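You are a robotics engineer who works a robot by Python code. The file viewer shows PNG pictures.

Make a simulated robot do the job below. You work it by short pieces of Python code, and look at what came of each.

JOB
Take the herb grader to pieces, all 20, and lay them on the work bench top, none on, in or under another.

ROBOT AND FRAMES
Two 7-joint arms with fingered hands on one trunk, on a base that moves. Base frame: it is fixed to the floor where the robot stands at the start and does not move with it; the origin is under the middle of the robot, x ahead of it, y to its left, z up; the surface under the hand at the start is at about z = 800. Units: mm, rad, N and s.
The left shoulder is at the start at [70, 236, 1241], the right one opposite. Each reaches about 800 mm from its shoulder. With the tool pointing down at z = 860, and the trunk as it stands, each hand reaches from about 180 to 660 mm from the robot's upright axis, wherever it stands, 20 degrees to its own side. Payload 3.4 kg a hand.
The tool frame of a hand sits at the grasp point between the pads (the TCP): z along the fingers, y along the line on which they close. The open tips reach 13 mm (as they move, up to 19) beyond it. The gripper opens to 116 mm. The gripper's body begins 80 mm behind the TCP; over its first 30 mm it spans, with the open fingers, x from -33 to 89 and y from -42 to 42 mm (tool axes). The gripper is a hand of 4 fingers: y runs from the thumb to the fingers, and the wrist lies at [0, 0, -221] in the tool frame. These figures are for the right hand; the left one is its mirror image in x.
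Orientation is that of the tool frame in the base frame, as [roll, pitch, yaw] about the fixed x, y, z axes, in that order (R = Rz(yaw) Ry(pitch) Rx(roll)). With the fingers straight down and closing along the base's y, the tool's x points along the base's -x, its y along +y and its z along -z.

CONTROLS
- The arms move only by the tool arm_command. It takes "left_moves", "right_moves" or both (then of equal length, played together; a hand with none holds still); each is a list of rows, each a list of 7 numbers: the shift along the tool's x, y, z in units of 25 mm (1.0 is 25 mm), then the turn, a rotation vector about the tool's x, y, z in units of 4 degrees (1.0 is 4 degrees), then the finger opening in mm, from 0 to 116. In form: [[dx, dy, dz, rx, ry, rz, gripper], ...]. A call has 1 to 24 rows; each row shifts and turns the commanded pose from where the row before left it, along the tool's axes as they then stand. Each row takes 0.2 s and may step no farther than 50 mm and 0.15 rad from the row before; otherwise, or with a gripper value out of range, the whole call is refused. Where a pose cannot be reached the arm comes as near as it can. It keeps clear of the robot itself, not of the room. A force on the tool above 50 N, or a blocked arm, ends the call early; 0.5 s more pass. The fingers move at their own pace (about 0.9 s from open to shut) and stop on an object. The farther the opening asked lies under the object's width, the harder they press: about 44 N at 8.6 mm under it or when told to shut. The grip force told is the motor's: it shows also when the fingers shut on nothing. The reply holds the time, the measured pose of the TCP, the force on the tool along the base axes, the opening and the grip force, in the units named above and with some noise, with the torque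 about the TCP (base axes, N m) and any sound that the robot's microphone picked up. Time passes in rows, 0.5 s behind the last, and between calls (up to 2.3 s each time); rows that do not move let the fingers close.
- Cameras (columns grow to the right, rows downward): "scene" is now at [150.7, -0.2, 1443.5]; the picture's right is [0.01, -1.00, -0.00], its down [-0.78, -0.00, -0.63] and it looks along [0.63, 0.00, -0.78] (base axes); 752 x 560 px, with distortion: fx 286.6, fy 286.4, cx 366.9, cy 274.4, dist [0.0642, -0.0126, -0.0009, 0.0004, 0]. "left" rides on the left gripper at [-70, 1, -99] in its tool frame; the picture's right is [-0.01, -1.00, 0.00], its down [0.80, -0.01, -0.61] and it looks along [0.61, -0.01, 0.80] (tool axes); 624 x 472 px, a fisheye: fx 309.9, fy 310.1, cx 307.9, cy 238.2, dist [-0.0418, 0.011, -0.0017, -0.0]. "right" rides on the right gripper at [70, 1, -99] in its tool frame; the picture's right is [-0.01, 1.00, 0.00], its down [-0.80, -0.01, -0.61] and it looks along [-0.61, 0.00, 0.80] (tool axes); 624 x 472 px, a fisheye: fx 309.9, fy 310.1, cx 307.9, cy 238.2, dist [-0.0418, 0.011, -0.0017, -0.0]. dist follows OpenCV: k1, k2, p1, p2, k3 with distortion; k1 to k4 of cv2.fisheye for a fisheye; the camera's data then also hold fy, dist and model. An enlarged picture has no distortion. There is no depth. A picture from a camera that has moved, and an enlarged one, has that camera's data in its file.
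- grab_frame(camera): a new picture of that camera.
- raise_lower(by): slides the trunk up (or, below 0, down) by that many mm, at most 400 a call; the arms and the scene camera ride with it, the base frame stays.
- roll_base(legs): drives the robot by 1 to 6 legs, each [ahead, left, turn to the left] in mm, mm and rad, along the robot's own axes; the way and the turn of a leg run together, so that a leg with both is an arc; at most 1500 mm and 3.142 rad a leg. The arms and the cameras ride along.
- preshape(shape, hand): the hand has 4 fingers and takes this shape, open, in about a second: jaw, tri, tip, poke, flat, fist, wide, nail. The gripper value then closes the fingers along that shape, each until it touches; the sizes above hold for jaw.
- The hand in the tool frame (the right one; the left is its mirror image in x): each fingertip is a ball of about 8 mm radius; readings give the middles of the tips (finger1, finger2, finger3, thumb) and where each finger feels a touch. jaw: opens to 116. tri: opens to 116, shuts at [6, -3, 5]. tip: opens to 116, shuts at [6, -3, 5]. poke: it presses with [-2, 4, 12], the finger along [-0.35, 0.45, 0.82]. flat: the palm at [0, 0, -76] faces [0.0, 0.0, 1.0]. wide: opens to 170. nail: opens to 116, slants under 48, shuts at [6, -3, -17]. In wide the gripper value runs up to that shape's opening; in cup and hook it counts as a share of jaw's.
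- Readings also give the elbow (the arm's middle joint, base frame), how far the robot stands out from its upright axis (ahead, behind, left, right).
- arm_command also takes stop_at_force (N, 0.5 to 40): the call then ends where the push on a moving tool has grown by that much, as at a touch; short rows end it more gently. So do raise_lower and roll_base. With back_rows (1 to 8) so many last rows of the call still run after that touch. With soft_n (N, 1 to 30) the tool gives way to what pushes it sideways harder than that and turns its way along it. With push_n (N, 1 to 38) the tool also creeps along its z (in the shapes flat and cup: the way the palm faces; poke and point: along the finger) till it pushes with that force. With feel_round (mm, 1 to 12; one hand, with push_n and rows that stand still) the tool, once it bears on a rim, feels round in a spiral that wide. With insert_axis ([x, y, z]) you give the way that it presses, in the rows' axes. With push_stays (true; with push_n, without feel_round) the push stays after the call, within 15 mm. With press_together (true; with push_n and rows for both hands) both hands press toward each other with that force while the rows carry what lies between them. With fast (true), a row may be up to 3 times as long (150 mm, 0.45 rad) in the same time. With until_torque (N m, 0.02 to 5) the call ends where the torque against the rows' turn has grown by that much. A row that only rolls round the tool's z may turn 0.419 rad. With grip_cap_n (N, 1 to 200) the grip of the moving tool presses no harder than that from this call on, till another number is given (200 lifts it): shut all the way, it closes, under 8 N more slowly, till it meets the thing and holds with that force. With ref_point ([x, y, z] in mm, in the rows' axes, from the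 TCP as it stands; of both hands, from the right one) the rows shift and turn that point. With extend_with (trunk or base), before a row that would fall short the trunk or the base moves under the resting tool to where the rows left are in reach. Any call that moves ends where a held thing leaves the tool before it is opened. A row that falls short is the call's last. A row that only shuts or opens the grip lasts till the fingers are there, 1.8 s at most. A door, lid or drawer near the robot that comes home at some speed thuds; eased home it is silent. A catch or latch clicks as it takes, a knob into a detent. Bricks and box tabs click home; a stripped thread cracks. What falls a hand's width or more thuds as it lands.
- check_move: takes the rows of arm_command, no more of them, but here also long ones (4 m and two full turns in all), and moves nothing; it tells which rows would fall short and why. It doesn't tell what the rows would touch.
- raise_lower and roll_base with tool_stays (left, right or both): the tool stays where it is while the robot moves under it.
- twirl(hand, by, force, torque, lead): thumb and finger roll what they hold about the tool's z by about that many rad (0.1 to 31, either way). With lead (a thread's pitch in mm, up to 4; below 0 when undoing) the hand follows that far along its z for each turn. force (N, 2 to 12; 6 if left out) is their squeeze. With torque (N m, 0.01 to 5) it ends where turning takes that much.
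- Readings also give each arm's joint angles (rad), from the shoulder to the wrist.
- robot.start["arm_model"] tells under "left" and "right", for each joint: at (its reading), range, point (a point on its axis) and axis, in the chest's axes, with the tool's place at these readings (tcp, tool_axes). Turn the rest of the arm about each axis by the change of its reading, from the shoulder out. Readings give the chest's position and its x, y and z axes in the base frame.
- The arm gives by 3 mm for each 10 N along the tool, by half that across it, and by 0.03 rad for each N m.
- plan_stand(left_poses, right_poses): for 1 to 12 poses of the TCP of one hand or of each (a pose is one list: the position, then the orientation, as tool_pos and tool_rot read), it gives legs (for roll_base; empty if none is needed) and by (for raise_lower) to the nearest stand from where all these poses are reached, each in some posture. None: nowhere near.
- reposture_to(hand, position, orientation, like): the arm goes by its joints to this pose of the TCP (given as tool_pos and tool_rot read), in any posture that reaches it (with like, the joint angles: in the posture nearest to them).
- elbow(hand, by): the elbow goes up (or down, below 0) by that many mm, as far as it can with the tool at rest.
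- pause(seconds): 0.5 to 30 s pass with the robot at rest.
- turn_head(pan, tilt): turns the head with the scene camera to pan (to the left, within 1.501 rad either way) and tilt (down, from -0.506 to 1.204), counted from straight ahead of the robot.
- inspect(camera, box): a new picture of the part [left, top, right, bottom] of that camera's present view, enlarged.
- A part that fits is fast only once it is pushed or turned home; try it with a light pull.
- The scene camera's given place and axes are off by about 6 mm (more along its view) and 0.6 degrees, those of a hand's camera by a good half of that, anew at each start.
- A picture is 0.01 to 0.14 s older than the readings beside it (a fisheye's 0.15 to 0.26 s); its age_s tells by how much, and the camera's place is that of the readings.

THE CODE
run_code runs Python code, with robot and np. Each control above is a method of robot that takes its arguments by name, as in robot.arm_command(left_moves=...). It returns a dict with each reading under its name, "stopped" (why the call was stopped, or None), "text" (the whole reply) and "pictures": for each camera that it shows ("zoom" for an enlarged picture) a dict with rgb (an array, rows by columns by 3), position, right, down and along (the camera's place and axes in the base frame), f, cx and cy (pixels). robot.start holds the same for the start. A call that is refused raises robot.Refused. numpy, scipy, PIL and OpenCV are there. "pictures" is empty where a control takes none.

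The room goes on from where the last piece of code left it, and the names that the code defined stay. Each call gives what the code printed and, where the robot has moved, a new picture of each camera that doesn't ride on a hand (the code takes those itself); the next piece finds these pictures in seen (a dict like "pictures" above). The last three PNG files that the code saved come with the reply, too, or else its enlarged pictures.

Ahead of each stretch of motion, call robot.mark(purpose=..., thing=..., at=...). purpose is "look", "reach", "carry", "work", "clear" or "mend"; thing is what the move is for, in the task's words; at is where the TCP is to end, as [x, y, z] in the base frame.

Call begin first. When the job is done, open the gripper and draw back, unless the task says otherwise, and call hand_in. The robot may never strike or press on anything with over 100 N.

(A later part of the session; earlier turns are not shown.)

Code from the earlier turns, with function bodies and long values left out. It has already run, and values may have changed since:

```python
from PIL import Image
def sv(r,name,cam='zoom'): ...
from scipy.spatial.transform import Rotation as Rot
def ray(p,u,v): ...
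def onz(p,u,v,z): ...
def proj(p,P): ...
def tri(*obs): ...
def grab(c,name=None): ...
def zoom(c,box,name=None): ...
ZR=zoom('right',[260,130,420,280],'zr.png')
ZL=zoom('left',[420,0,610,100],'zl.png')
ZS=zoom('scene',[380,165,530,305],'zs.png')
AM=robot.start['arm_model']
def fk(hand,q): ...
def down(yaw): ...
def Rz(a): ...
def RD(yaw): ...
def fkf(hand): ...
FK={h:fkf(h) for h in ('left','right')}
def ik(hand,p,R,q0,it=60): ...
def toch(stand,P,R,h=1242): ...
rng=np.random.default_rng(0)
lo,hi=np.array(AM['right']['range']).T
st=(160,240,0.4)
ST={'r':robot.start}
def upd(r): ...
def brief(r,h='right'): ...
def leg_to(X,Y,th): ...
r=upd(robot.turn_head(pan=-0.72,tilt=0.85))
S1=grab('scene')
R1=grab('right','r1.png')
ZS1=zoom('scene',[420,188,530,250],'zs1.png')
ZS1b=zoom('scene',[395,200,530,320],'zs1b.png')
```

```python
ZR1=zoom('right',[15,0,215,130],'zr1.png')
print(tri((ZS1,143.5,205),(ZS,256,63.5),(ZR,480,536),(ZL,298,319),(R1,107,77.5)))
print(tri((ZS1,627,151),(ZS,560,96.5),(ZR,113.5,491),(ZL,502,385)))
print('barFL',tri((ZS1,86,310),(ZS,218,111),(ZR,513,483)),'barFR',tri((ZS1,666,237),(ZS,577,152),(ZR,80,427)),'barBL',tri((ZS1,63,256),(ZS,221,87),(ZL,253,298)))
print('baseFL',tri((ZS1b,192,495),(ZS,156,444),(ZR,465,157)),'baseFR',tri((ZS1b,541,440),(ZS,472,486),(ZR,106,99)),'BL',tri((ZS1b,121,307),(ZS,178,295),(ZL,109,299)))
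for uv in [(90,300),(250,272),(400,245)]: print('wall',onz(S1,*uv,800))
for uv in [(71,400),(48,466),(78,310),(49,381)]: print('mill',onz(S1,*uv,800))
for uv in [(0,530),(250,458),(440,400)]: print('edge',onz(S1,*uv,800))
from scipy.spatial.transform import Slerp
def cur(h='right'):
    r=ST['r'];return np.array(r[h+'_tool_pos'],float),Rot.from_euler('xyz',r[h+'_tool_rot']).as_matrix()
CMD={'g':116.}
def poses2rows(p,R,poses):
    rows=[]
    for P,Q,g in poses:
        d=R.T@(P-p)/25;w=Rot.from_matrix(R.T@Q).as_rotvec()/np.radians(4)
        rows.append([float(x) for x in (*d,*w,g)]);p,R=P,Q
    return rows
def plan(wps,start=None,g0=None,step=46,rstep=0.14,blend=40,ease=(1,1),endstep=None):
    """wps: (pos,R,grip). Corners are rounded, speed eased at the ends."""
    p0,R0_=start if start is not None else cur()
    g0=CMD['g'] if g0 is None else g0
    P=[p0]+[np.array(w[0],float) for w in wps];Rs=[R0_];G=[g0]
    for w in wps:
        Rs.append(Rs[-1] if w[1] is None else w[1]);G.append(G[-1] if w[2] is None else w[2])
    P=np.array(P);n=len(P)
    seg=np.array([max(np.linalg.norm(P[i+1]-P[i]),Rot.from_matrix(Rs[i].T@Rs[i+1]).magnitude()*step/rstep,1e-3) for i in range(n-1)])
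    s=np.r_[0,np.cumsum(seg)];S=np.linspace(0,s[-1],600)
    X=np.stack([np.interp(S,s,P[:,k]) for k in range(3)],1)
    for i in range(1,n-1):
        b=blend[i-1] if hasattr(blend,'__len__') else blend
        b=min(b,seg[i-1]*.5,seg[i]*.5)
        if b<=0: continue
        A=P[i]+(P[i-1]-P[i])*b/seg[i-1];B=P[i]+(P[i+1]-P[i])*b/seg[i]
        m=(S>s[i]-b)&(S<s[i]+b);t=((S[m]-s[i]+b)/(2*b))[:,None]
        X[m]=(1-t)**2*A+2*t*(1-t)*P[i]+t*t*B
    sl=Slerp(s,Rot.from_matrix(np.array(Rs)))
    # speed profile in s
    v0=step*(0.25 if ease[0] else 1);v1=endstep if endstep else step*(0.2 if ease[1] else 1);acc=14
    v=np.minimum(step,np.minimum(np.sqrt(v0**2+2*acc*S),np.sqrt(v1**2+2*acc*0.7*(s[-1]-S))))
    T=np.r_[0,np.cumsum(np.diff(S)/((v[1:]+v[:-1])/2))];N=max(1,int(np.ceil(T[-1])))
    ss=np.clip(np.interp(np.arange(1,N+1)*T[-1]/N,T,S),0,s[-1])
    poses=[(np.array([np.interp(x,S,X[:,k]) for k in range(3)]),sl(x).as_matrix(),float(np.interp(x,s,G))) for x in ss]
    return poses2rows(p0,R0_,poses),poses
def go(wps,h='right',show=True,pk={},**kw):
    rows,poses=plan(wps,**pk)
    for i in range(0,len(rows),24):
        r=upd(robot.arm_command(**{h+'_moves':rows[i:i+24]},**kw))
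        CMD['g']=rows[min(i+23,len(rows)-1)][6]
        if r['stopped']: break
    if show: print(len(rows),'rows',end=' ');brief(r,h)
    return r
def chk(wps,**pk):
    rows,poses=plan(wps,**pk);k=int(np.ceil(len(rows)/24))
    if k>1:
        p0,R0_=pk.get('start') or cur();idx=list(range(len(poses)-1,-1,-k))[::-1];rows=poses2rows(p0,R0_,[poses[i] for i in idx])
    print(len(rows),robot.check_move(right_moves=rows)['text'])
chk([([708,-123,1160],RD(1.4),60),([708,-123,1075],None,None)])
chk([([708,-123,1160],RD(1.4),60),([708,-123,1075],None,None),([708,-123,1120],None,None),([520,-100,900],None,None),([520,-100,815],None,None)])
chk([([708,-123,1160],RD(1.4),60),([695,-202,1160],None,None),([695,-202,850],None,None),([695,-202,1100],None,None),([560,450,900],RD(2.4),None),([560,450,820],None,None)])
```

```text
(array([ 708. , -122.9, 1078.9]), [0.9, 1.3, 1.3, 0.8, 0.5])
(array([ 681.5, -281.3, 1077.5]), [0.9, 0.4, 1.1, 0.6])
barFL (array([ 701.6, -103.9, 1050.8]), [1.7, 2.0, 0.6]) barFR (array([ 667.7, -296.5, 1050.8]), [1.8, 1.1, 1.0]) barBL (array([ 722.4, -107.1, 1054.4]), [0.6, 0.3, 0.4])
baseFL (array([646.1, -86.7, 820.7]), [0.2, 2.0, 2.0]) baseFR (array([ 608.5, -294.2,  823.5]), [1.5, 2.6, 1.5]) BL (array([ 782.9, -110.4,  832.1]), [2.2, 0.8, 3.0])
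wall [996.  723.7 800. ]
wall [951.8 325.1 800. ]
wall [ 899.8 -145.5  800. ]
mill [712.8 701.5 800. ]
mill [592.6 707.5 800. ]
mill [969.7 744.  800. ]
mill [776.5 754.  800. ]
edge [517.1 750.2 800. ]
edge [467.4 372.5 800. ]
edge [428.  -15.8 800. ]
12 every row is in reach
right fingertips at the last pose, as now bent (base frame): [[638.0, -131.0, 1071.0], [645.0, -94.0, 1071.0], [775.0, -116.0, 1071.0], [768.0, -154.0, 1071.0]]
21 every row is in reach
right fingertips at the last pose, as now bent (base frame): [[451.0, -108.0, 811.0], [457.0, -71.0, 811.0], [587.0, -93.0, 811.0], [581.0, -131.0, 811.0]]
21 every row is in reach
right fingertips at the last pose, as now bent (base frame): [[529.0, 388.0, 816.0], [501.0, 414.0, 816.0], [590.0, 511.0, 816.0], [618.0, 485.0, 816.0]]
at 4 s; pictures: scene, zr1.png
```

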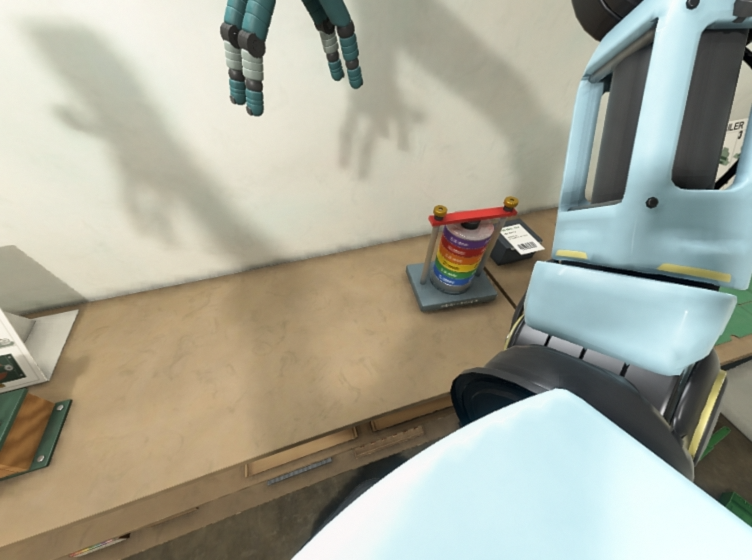

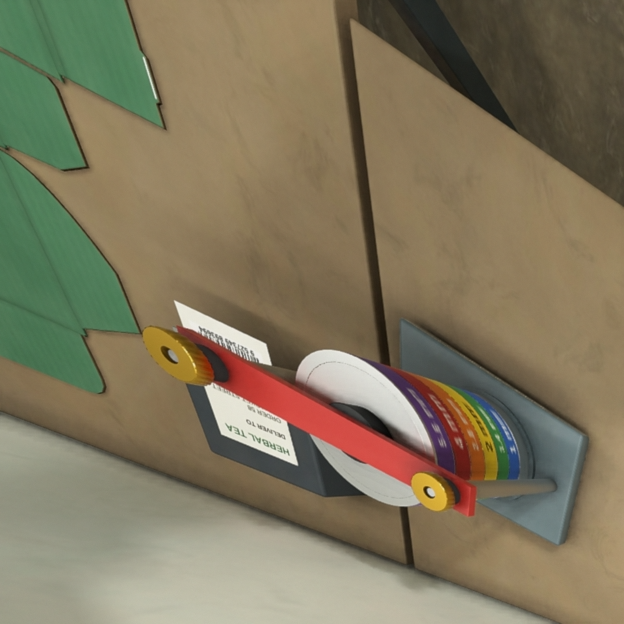

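```python
NL=np.array([708,-123,1078.7]);NR=np.array([681.5,-281.3,1078.]);YB=1.405
robot.mark(purpose="reach",thing="left thumb nut",at=[706,-116.5,1077])
r=upd(robot.preshape(shape='tip',hand='right'));print(r['right_fingertips'],r['right_finger_gap'])
r=go([([706,-110,1200],RD(YB-.1),60),([706,-116.5,1125],RD(YB),46)],pk=dict(blend=70))
print(r['right_fingertips'])
H=grab('right','h.png')
uv=proj(H,NL)[0];print(uv)
ZH=zoom('right',[uv[0]-70,uv[1]-70,uv[0]+70,uv[1]+70],'zh.png');print(proj(ZH,NL))
```

```text
[[19.2, 66.4, 5.4], [-18.2, 65.8, 4.6], [-19.1, -65.6, 4.8], [19.0, -66.3, 5.3]] 115.7
11 rows t 8.6 stop None pos [ 706.  -118.1 1124.9] rot [-3.141, 0.003, -1.74] F [0.4, 1.0, -0.3] M [0.02, -0.02, 0.01] gap 45.9 gf 0.1 q [-0.096, 1.611, 0.389, 1.677, -1.496, 1.854, 0.651]
   | right joints allow a turn about the tool's z of: [2.269, -3.491]
[[18.5, 31.1, 4.4], [-19.0, 30.8, 4.2], [-19.1, -30.6, 4.9], [18.4, -31.1, 5.5]]
[303.1 164.1]
[[315.  339.1]]
at 9 s; pictures: scene, h.png, zh.png
```

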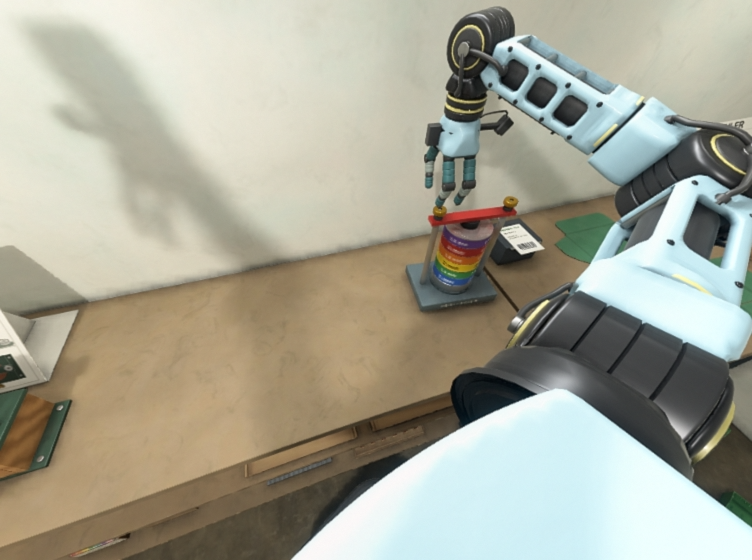

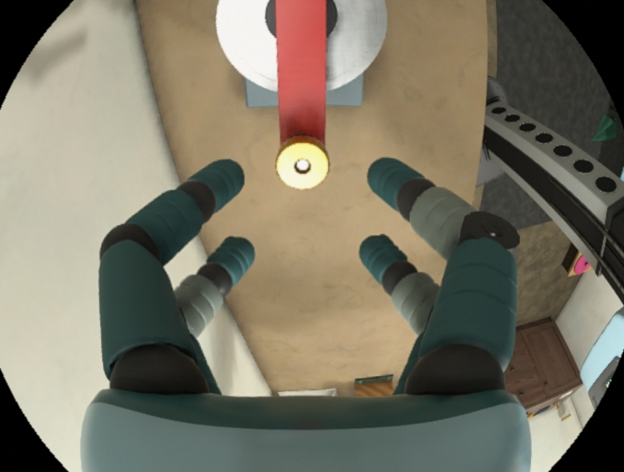

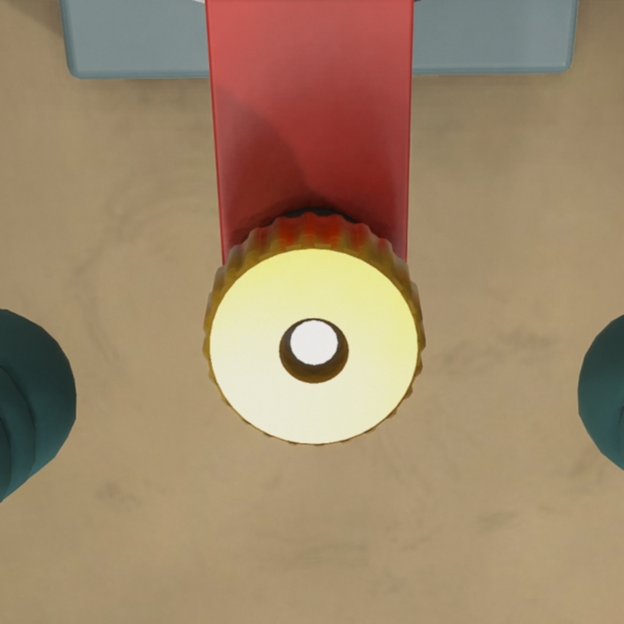

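```python
X,res=tri((ZH,314,350),(ZS1,143.5,205),(ZS,256,63.5),(ZR,480,536),(ZL,298,319),(ZR1,430,492));print(X,res)
for z in (1077,1078.7,1080): 
    print(z,onz(ZH,314,350,z),'dia',np.linalg.norm(onz(ZH,204,345,z)-onz(ZH,425,345,z)),'hole',np.linalg.norm(onz(ZH,280,350,z)-onz(ZH,349,350,z)))
print('bar w',np.linalg.norm(onz(ZH,212,100,1053)-onz(ZH,412,100,1053)))
print('lid',np.linalg.norm(onz(H,216,20,1015)-onz(H,387,20,1015)),onz(H,302,92,1015))
ZS2=zoom('scene',[405,140,525,250],'zs2.png')
tips=lambda r=None:(lambda r:np.array(r['right_tool_pos'])+np.array(r['right_fingertips'])@Rot.from_euler('xyz',r['right_tool_rot']).as_matrix().T)(r or ST['r'])
print(tips(),proj(ZS2,tips()),proj(H,tips()))
```

```text
[ 708.1 -122.6 1079.1] [0.8, 0.7, 1.0, 1.6, 1.0, 0.1]
1077 [ 708.6 -120.8 1077. ] dia 28.33013988292543 hole 8.868542327302082
1078.7 [ 708.4 -121.6 1078.7] dia 28.00538440213674 hole 8.766880007973585
1080 [ 708.3 -122.1 1080. ] dia 27.757041975651195 hole 8.68913823436955
bar w 26.378842876547736
lid 111.20078989927978 [ 704.7 -149.3 1015. ]
[[ 672.2 -131.1 1120.4]
 [ 678.8  -94.2 1120.7]
 [ 739.4 -104.4 1120.1]
 [ 733.6 -141.5 1119.4]] [[344.5 301.7]
 [250.2 311.9]
 [194.9 225.3]
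 [282.4 216.3]] [[389.5 175.8]
 [377.6 251.5]
 [241.4 251.7]
 [228.1 176.1]]
at 9 s; pictures: zs2.png
```

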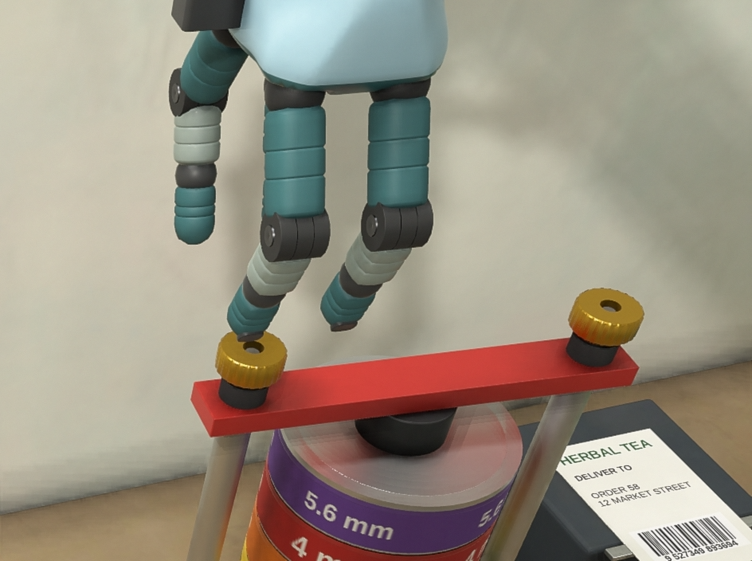

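```python
NL=np.array([708.3,-122.2,1079.])
def grip(g,cap=None,n=1,show=True,**kw):
    if cap: kw['grip_cap_n']=cap
    r=upd(robot.arm_command(right_moves=[[0,0,0,0,0,0,g]]*n,**kw));CMD['g']=g
    if show: brief(r);print('   tips',r['right_fingertips'])
    return r
r=go([([NL[0],NL[1],1100],RD(YB),36),([NL[0],NL[1],1078],RD(YB),30)],stop_at_force=None) if False else go([([NL[0],NL[1],1105],RD(YB),38),([NL[0],NL[1],1078],RD(YB),30)],pk=dict(blend=10))
r=grip(0,cap=15,n=3)
print(r['text'])
H=grab('right','h.png');Z=zoom('scene',[415,165,485,235],'z.png')
```

```text
3 rows t 9.7 stop None pos [ 708.3 -120.9 1080.4] rot [-3.141, -0.005, -1.734] F [0.4, -0.1, -0.1] M [-0.03, -0.01, 0.02] gap 29.7 gf 0.0 q [-0.117, 1.497, 0.361, 1.709, -1.618, 1.82, 0.632]
   | right joints allow a turn about the tool's z of: [2.269, -3.491]
t 11.9 stop None pos [ 708.3 -120.9 1080.3] rot [-3.141, -0.005, -1.734] F [-0.2, 1.0, -0.1] M [0.0, -0.02, 0.03] gap 0.0 gf 10.7 q [-0.117, 1.497, 0.361, 1.709, -1.618, 1.82, 0.63]
   | right joints allow a turn about the tool's z of: [2.269, -3.491]
   tips [[18.8, 3.7, 3.8], [-19.3, 3.1, 4.0], [-19.2, -3.1, 2.9], [18.8, -3.7, 4.5]]
clock: 11.9
left_tool_pos: [621.7, 549.1, 1326.7]
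left_tool_rot: [3.141, 0.009, -2.788]
left_wrist_force: [-0.1, 0.3, 1.0]
left_mean force: [0.07, -0.02, -0.13]
left_moment: [-0.04, 0.04, 0.01]
left_finger_gap: 115.9
left_grip_force: 0.2
left_shape: jaw
left_fingertips: [[-18.8, 66.1, 5.0], [19.3, 65.1, 4.5], [19.1, -65.7, 5.0], [-19.3, -66.0, 5.1]]
left_joint angles: [2.234, 0.152, -1.85, 0.588, -1.058, 2.011, -1.11]
left_elbow: [346.9, 555.5, 1404.5]
right_tool_pos: [708.3, -120.9, 1080.3]
right_tool_rot: [-3.141, -0.005, -1.734]
right_wrist_force: [-0.2, 1.0, -0.1]
right_mean force: [0.1, -0.22, 0.24]
right_moment: [0.0, -0.02, 0.03]
right_finger_gap: 0.0
right_grip_force: 10.7
right_shape: tip
right_fingertips: [[18.8, 3.7, 3.8], [-19.3, 3.1, 4.0], [-19.2, -3.1, 2.9], [18.8, -3.7, 4.5]]
right_joint angles: [-0.117, 1.497, 0.361, 1.709, -1.618, 1.82, 0.63]
right_elbow: [428.3, -227.8, 1225.2]
right joints allow a turn about the tool's z of: [2.269, -3.491]
trunk travel left (down, up): [-748.0, 192.0]
robot x, y, heading: [160.5, 217.5, 0.355]
stands out: [641.0, 263.0, 318.0, 594.0]
chest position: [165.3, 216.9, 1241.9]
chest axes: [[0.9376, 0.3476, -0.0025], [-0.3476, 0.9376, 0.0015], [0.0028, -0.0005, 1.0]]
head pan, tilt: [-0.721, 0.848]
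at 12 s; pictures: scene, h.png, z.png
```

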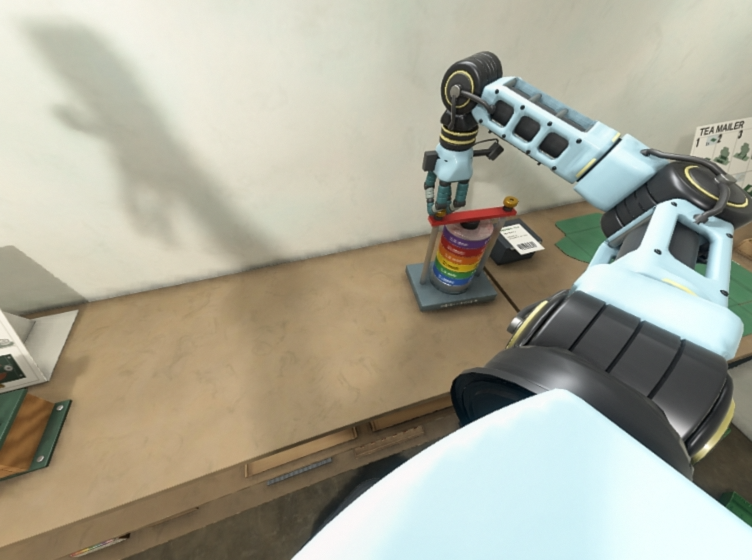

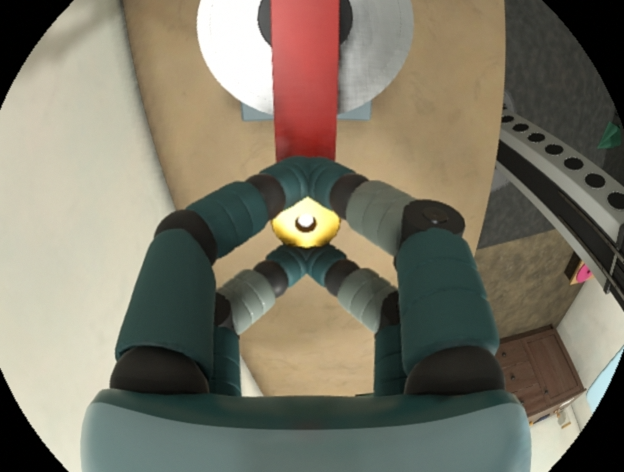

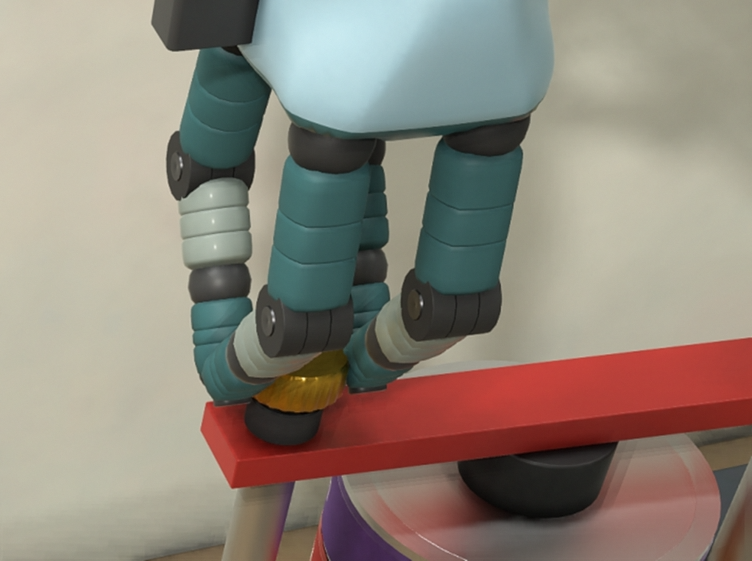

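```python
from PIL import ImageDraw
def mark(p,P,name,col=(255,0,255),rad=3):
    im=Image.fromarray(p['rgb']);d=ImageDraw.Draw(im)
    for u,v in proj(p,P): d.ellipse([u-rad,v-rad,u+rad,v+rad],outline=col)
    im.save(name)
def circ(c,r,n=24): 
    a=np.linspace(0,2*np.pi,n,endpoint=False);return np.array(c)+np.stack([r*np.cos(a),r*np.sin(a),0*a],1)
ZH2=zoom('right',[240,140,375,290])
mark(ZH2,np.vstack([tips(),circ(NL,14),[NL]]),'zh.png')
mark(Z,np.vstack([tips(),circ(NL,14),[NL]]),'z.png')
L=grab('left');uv=proj(L,NL)[0];print(uv);Image.fromarray(L['rgb']).save('l.png')
```

```text
[610.  225.9]
at 12 s; pictures: zh.png, z.png, l.png
```

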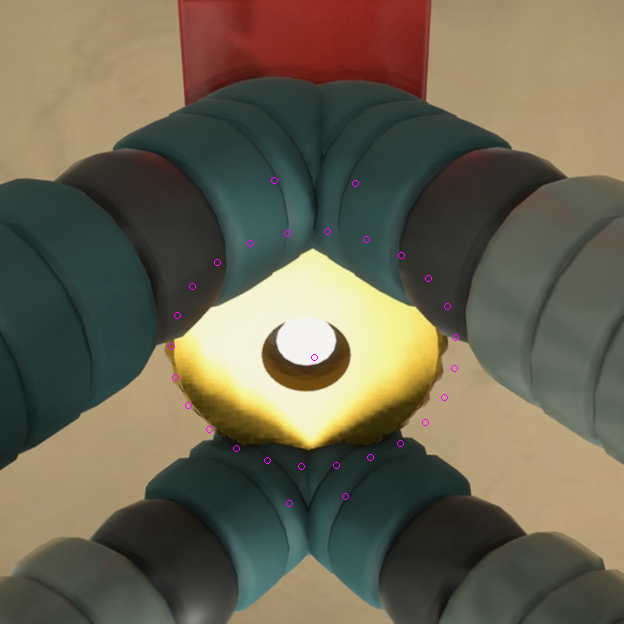

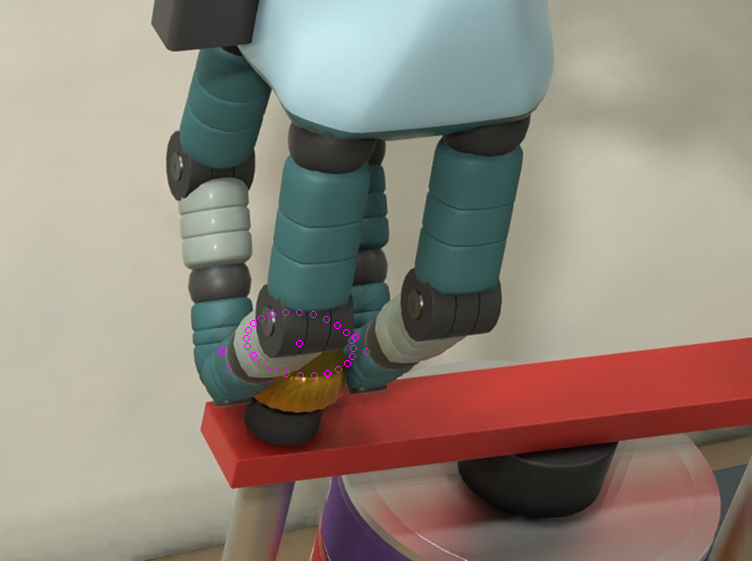

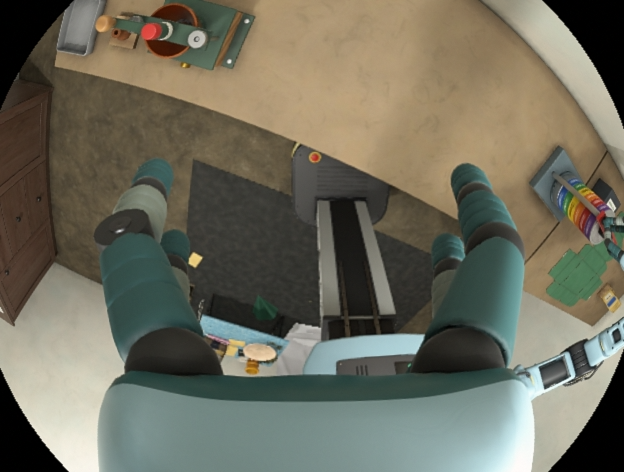

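```python
print([k for k in ST['r'].keys() if k.startswith('right')])
robot.mark(purpose="work",thing="left thumb nut",at=[708,-122,1084])
r=upd(robot.arm_command(right_moves=[[0,0,-0.08,0,0,0,0]]*2+[[0,0,0,0,0,0,0]]*3,stop_at_force=4));brief(r);print(r.get('right_mean force'),r['right_fingertips'])
ZH3=zoom('right',[240,140,375,290]);mark(ZH3,np.vstack([tips(),circ(NL,14),[NL]]),'zh.png')
Z=zoom('scene',[415,165,485,235],'z.png')
```

```text
['right_tool_pos', 'right_tool_rot', 'right_wrist_force', 'right_mean force', 'right_moment', 'right_finger_gap', 'right_grip_force', 'right_shape', 'right_fingertips', 'right_joint angles', 'right_elbow', "right joints allow a turn about the tool's z of"]
t 13.2 stop stopped in row 4 (right hand): the force on the tool changed by as much as was asked; the commanded pose now lies on the row's line, as far along as the tool got pos [ 708.1 -121.5 1079.4] rot [-3.141, -0.005, -1.734] F [1.3, 1.3, -0.2] M [0.0, -0.03, 0.02] gap 0.0 gf 11.7 q [-0.113, 1.484, 0.372, 1.714, -1.628, 1.834, 0.63]
   | right_touch: [-, [-13.2, 1.1, 3.7], [-13.0, -3.2, 3.6], -] / right joints allow a turn about the tool's z of: [2.269, -3.491] / stopped in row 4 (right hand): the force on the tool changed by as much as was asked; the commanded pose now lies on the row's line, as far along as the tool got
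[1.71, 1.22, -2.18] [[18.5, 3.3, 5.0], [-18.6, 1.9, 3.9], [-18.7, -3.9, 4.6], [18.8, -3.7, 4.5]]
at 13 s; pictures: scene, zh.png, z.png
```

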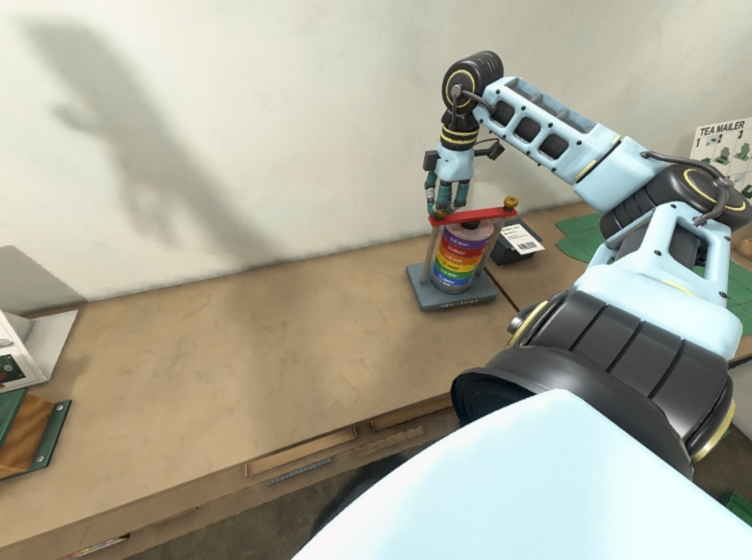

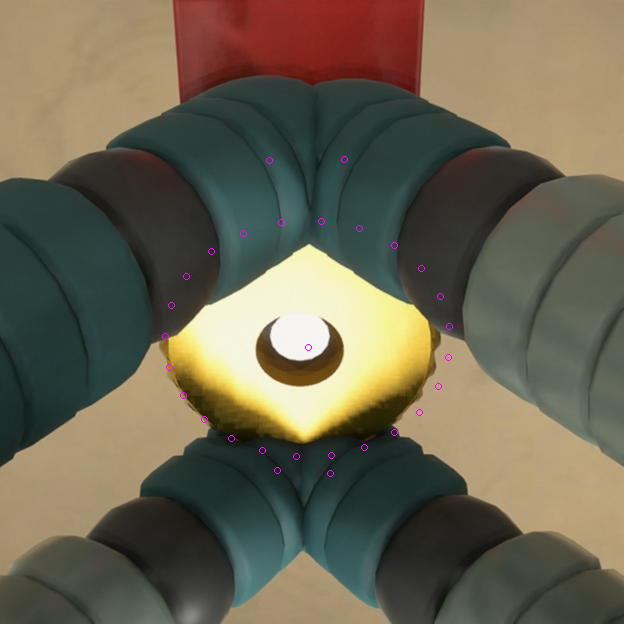

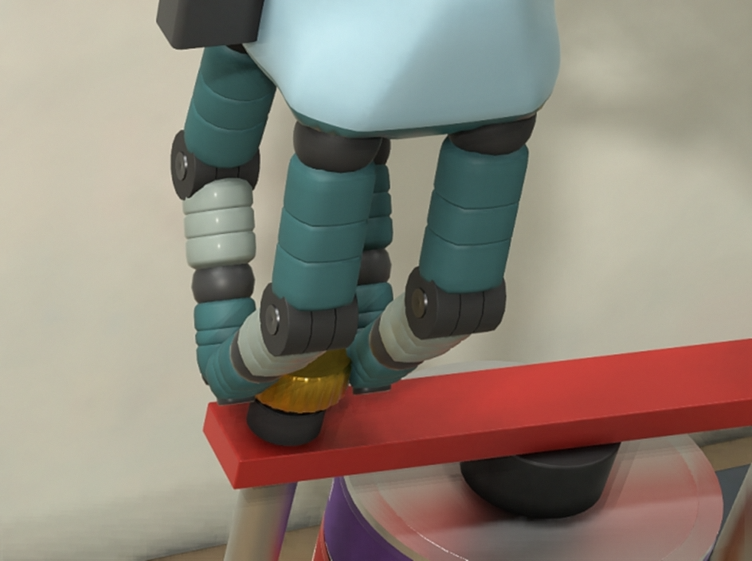

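```python
NL=np.array([709,-122.4,1079.])
def tcp_for(P,yaw,off=(19,0,0)): return np.array(P,float)-RD(yaw)@np.array(off,float)
T=tcp_for([NL[0],NL[1],1073],YB,(19,0,5));print(T)
robot.mark(purpose="mend",thing="left thumb nut",at=T.tolist())
p,R=cur()
rows=[[0,0,0,0,0,0,44]]+poses2rows(p,R,[(p+(T-p)*t,RD(YB),44) for t in (.3,.75,1)])
r=upd(robot.arm_command(right_moves=rows));CMD['g']=44;brief(r);print(r['right_fingertips'])
H=grab('right');ZH=zoom('right',[240,115,375,265]);mark(ZH,np.vstack([tips(),circ(NL,14),[NL]]),'zh.png')
p,R=cur();print(R.T@(NL-p))
```

```text
[ 712.1 -103.7 1078. ]
t 15.2 stop None pos [ 711.4 -103.5 1079. ] rot [-3.14, 0.004, -1.733] F [0.3, -0.2, -0.3] M [-0.01, 0.04, 0.04] gap 44.4 gf 0.0 q [-0.138, 1.597, 0.304, 1.721, -1.52, 1.724, 0.677]
   | right joints allow a turn about the tool's z of: [2.269, -3.665]
[[19.4, 29.8, 5.7], [-19.6, 30.2, 5.5], [-18.6, -30.1, 5.2], [18.8, -30.0, 4.8]]
[19.  -0.7 -0.1]
at 15 s; pictures: scene, zh.png
```

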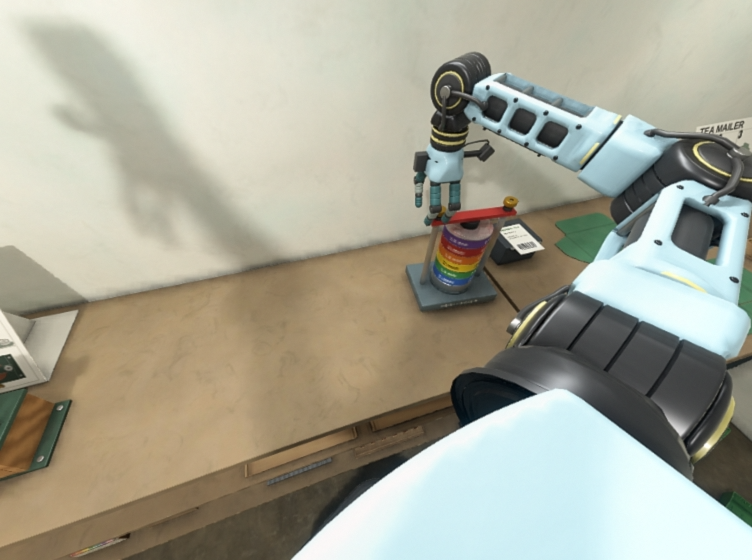

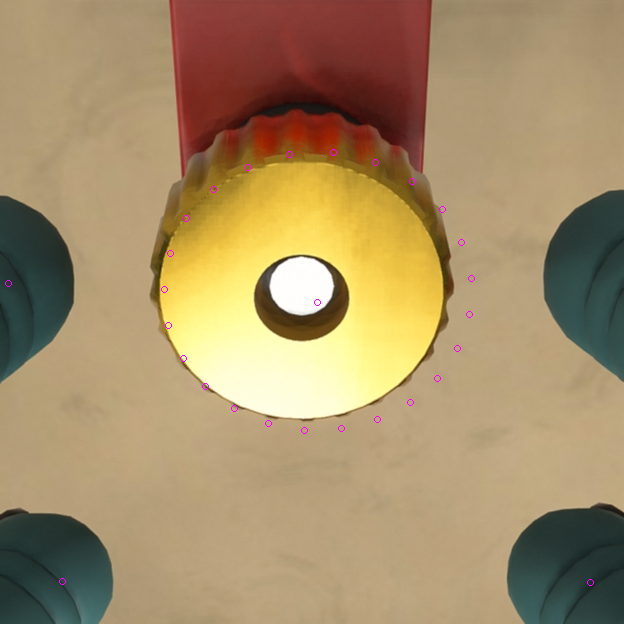

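```python
robot.mark(purpose="work",thing="left thumb nut",at=[711.5,-103.6,1084])
r=grip(0,cap=12,n=1)
r=upd(robot.arm_command(right_moves=[[0,0,-0.06,0,0,0,0]]*3,stop_at_force=4));brief(r);print(r.get('right_mean force'),r['right_fingertips'])
ZH=zoom('right',[240,115,375,265]);mark(ZH,np.vstack([tips(),circ(NL,14),[NL]]),'zh.png')
Z=zoom('scene',[410,165,480,235],'z.png')
```

```text
t 16.9 stop None pos [ 711.6 -103.2 1078.9] rot [-3.14, 0.004, -1.733] F [-0.5, 0.0, -0.2] M [-0.03, 0.0, 0.04] gap 18.1 gf 0.0 q [-0.138, 1.599, 0.302, 1.721, -1.518, 1.723, 0.677]
   | right_touch: [-, -, -, [18.7, -13.6, 5.1]] / right joints allow a turn about the tool's z of: [2.269, -3.665]
   tips [[19.2, 20.6, 4.1], [-19.3, 9.8, 4.3], [-19.3, -10.0, 5.0], [19.3, -21.5, 5.3]]
t 18.3 stop stopped in row 3 (right hand): the force on the tool changed by as much as was asked; the commanded pose now lies on the row's line, as far along as the tool got pos [ 712.  -103.9 1079.4] rot [-3.14, 0.006, -1.732] F [1.2, 1.4, 0.4] M [0.08, 0.01, 0.02] gap 15.1 gf 12.5 q [-0.133, 1.593, 0.304, 1.719, -1.522, 1.728, 0.675]
   | right_touch: [[18.1, 13.8, 3.8], -, -, [19.2, -13.9, 5.4]] / right joints allow a turn about the tool's z of: [2.269, -3.665] / stopped in row 3 (right hand): the force on the tool changed by as much as was asked; the commanded pose now lies on the row's line, as far along as the tool got
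None [[18.3, 18.2, 3.5], [-19.7, 5.5, 3.4], [-19.1, -5.1, 4.0], [18.3, -17.9, 4.2]]
at 18 s; pictures: scene, zh.png, z.png
```

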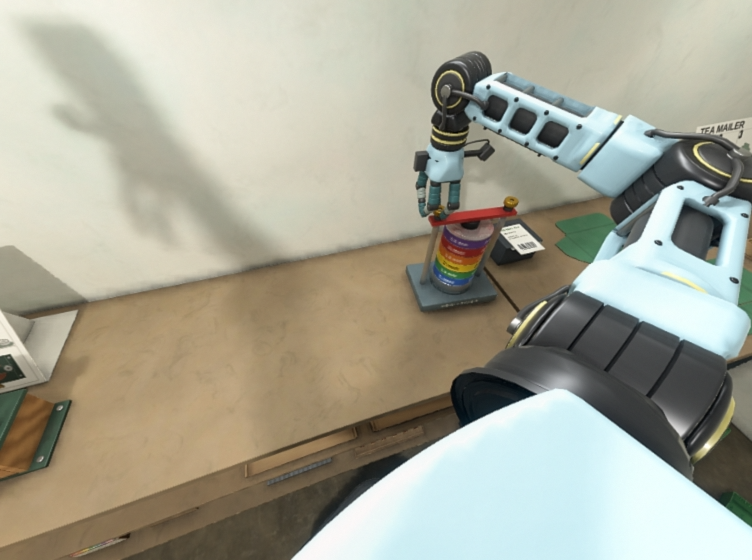

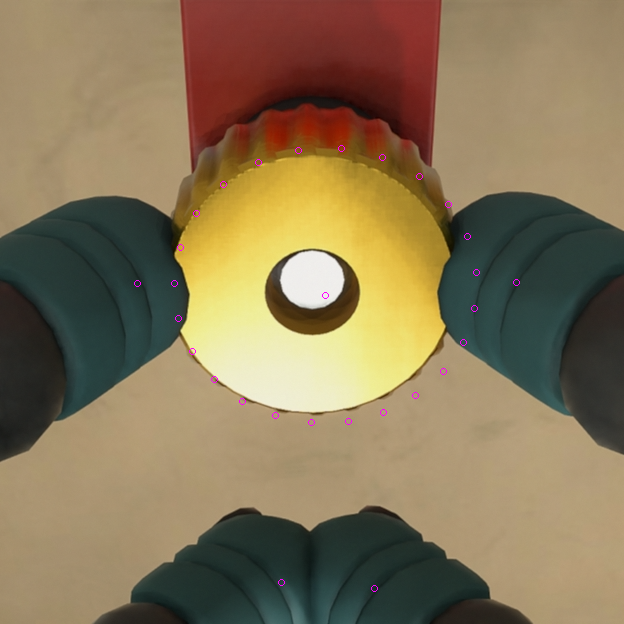

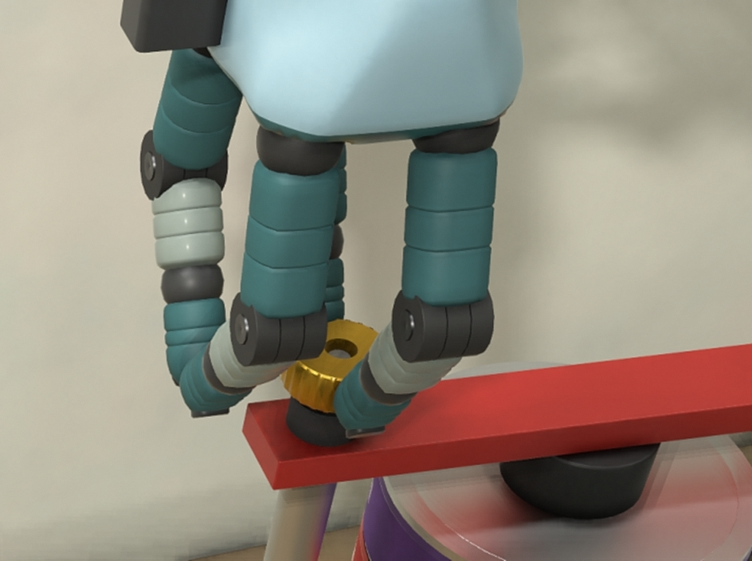

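```python
robot.mark(purpose="work",thing="left thumb nut",at=[712,-104,1080])
r=upd(robot.twirl(hand='right',by=-0.2,force=8,lead=-1.5));brief(r);print(r['right_fingertips'])
ZH=zoom('right',[240,115,375,265]);mark(ZH,np.vstack([tips(),circ(NL,14),[NL]]),'zh.png')
```

```text
t 29.4 stop None pos [ 710.  -103.6 1079.5] rot [3.139, 0.004, -1.56] F [-2.3, -0.2, 0.4] M [-0.02, 0.02, -0.07] gap 22.9 gf 0.1 q [-0.129, 1.602, 0.291, 1.717, -1.511, 1.726, 0.501]
   | right_touch: [[17.8, 14.8, 4.9], -, -, -] / fingers rolled: -0.192 / strokes: 1
[[19.6, 20.9, 5.2], [-18.8, 17.9, 5.0], [-19.0, -19.9, 5.4], [18.4, -19.8, 4.4]]
at 29 s; pictures: scene, zh.png
```

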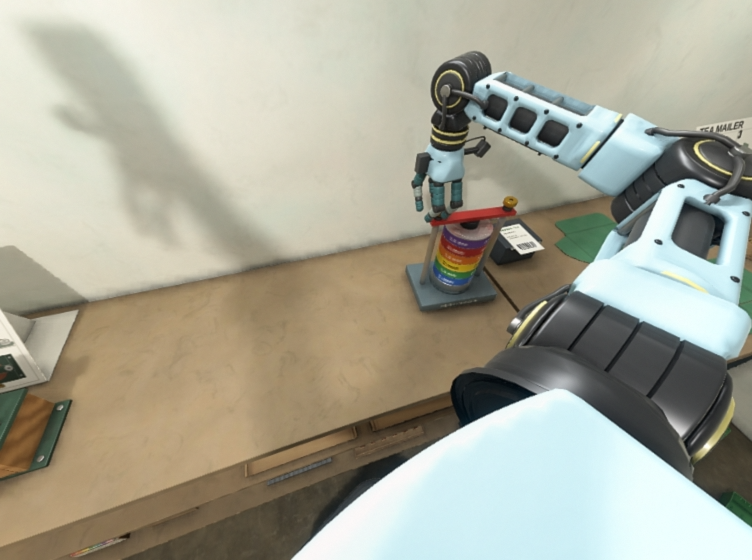

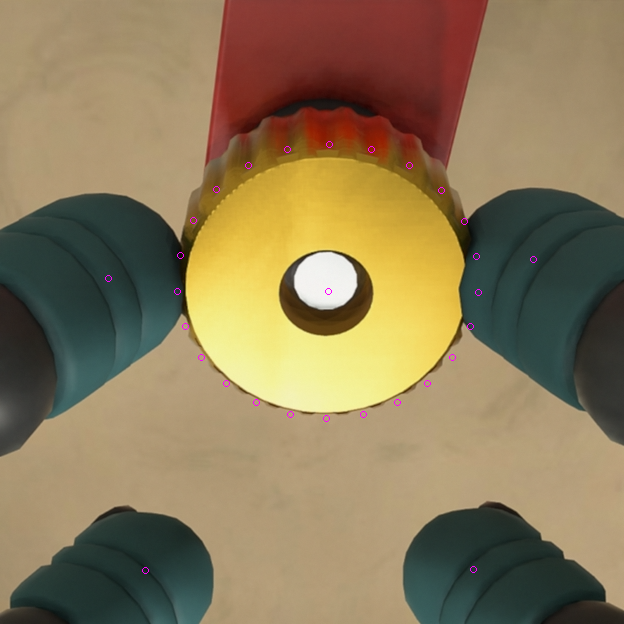

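```python
r=upd(robot.arm_command(right_moves=[[0,1.2/25,0,0,0,0,0]]+[[0,0,0,0,0,0,0]]*3,grip_cap_n=14));CMD['g']=0;brief(r)
def turn(ang,lead=1.5,ref=(19,0,0),step=0.145,g=0,**kw):
    n=int(np.ceil(abs(ang)/step));a=ang/n
    rows=[[0,0,lead*a/(2*np.pi)/25,0,0,a/np.radians(4),g]]*n
    for i in range(0,n,24):
        r=upd(robot.arm_command(right_moves=rows[i:i+24],ref_point=list(map(float,ref)),**kw))
        if r['stopped']: break
    brief(r);p,R=cur();print('   pinch at',p+R@np.array([19,0,5.]),'Ftool',R.T@np.array(r['right_wrist_force']));return r
r=turn(-3.3,stop_at_force=7)
ZH=zoom('right',[240,115,375,265]);mark(ZH,np.vstack([tips(),circ(NL,14),[NL]]),'zh.png')
Z=zoom('scene',[410,165,480,235],'z.png')
```

```text
t 30.8 stop None pos [ 710.2 -104.2 1080.2] rot [3.14, 0.004, -1.56] F [-1.4, -0.5, -0.1] M [0.03, 0.01, -0.01] gap 14.1 gf 13.8 q [-0.12, 1.588, 0.295, 1.721, -1.522, 1.738, 0.501]
   | right_touch: [[18.1, 13.9, 5.8], -, -, [18.8, -11.9, 4.1]] / right joints allow a turn about the tool's z of: [2.443, -3.491]
t 36.1 stop None pos [ 712.  -139.8 1080.4] rot [3.141, -0.003, 1.744] F [-2.1, 5.3, -0.2] M [0.01, 0.03, -0.03] gap 15.6 gf 14.1 q [-0.209, 1.489, 0.464, 1.648, -1.632, 1.826, -2.918]
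   | right_touch: [[19.7, 12.5, 4.9], -, -, [17.6, -14.3, 4.4]] / right joints allow a turn about the tool's z of: [5.934, 0.0]
   pinch at [ 708.7 -121.1 1075.5] Ftool [ 5.6 -1.2  0.2]
at 36 s; pictures: scene, zh.png, z.png
```

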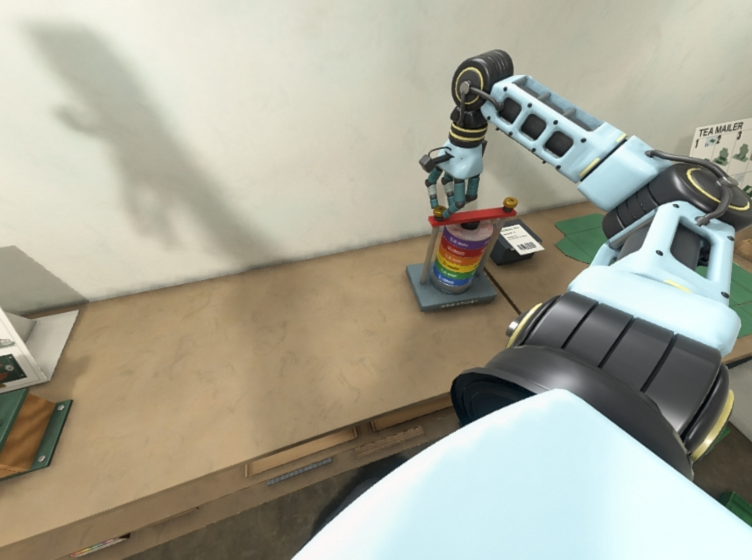

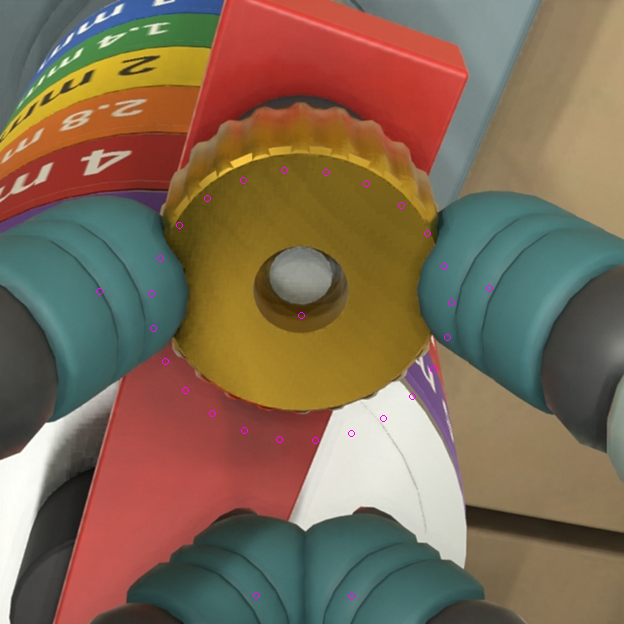

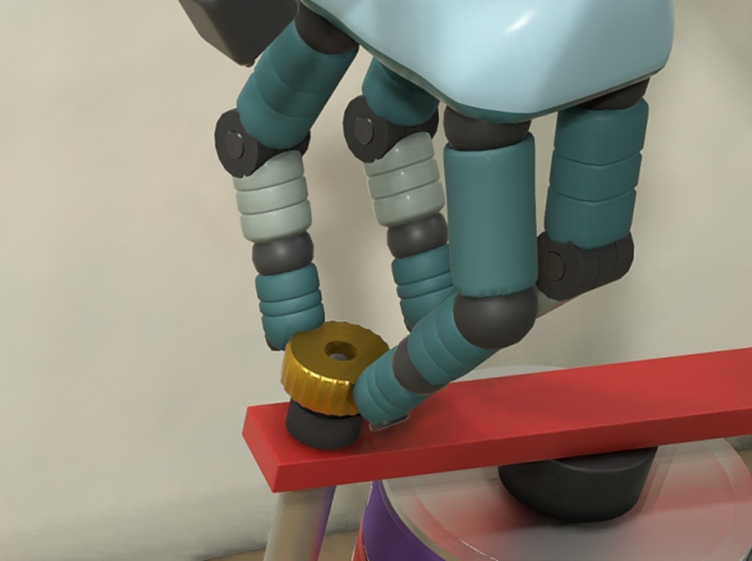

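```python
r=upd(robot.arm_command(right_moves=[[1.3/25,-0.4/25,0,0,0,0,0],[0,0,-1.2/25,0,0,0,0],[0,0,-1.2/25,0,0,0,0]]+[[0,0,0,0,0,0,0]]*3));brief(r);print(r.get('right_mean force'),r['right_fingertips'])
ZH=zoom('right',[275,150,345,220],'zh.png')
Z=zoom('scene',[420,190,460,230],'z.png')
```

```text
t 37.4 stop None pos [ 711.9 -140.1 1081.4] rot [3.141, -0.001, 1.744] F [-3.2, 2.4, -2.6] M [-0.05, 0.04, 0.01] gap 15.6 gf 13.6 q [-0.208, 1.492, 0.463, 1.649, -1.628, 1.826, -2.913]
   | right_touch: [[18.6, 13.4, 5.1], -, -, [18.0, -13.7, 4.2]] / right joints allow a turn about the tool's z of: [5.934, 0.0]
[-2.6, 3.72, -2.91] [[18.8, 17.9, 4.3], [-18.7, 5.2, 3.2], [-19.4, -5.7, 4.3], [18.9, -19.1, 4.3]]
at 37 s; pictures: scene, zh.png, z.png
```

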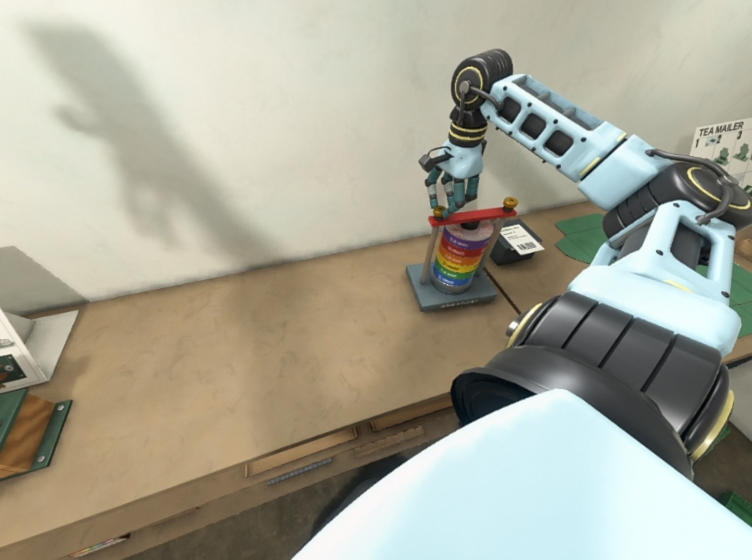

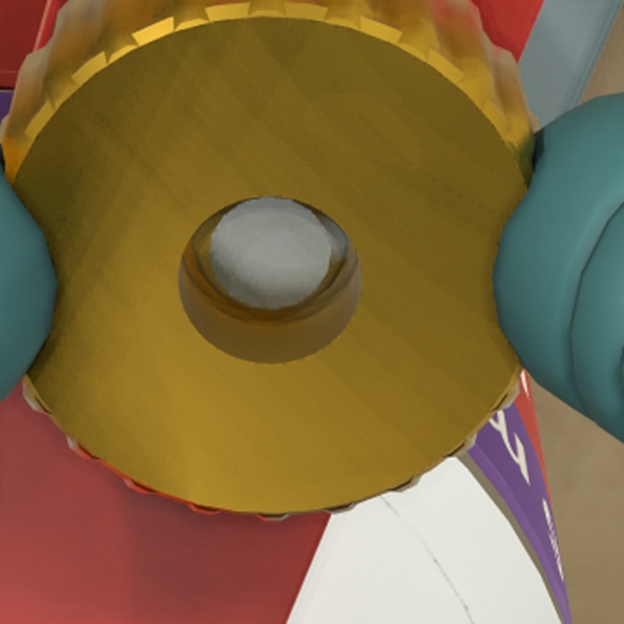

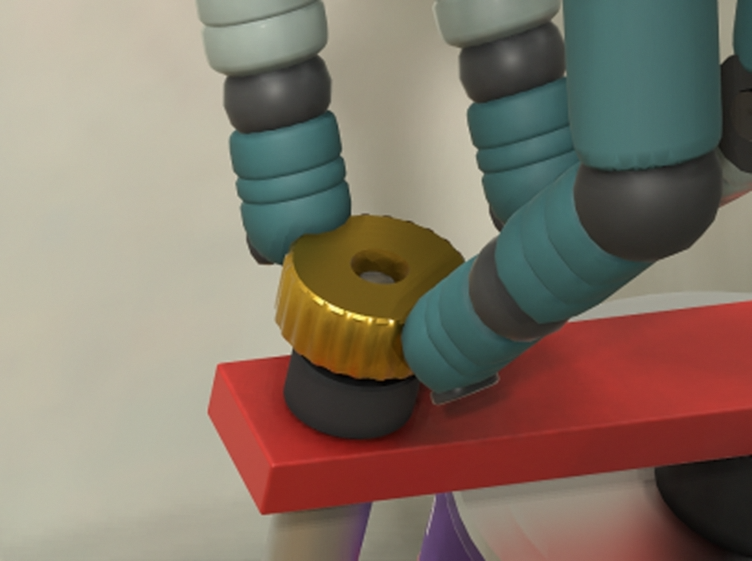

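```python
r=upd(robot.arm_command(right_moves=[[1.0/25,0.3/25,0,0,0,0,0]]+[[0,0,-1.0/25,0,0,0,0]]*3+[[0,0,0,0,0,0,0]]*3,soft_n=1.5));brief(r);print(r.get('right_mean force'),r['right_fingertips'])
ZH=zoom('right',[275,150,345,220],'zh.png')
Z=zoom('scene',[420,190,460,230],'z.png')
Z2=zoom('scene',[395,190,530,320],'z2.png')
```

```text
t 39.2 stop None pos [ 712.4 -139.  1082.3] rot [3.14, 0.006, 1.746] F [1.1, -1.1, -2.4] M [-0.06, 0.0, -0.06] gap 15.5 gf 14.1 q [-0.206, 1.489, 0.464, 1.665, -1.635, 1.831, -2.904]
   | right_touch: [[19.1, 13.4, 4.8], -, -, [18.5, -12.8, 3.6]] / right joints allow a turn about the tool's z of: [5.934, 0.0]
[-0.14, 0.1, -3.88] [[18.8, 17.9, 4.3], [-18.7, 5.2, 3.2], [-19.4, -5.7, 4.3], [17.7, -19.4, 2.5]]
at 39 s; pictures: scene, zh.png, z.png, z2.png
```

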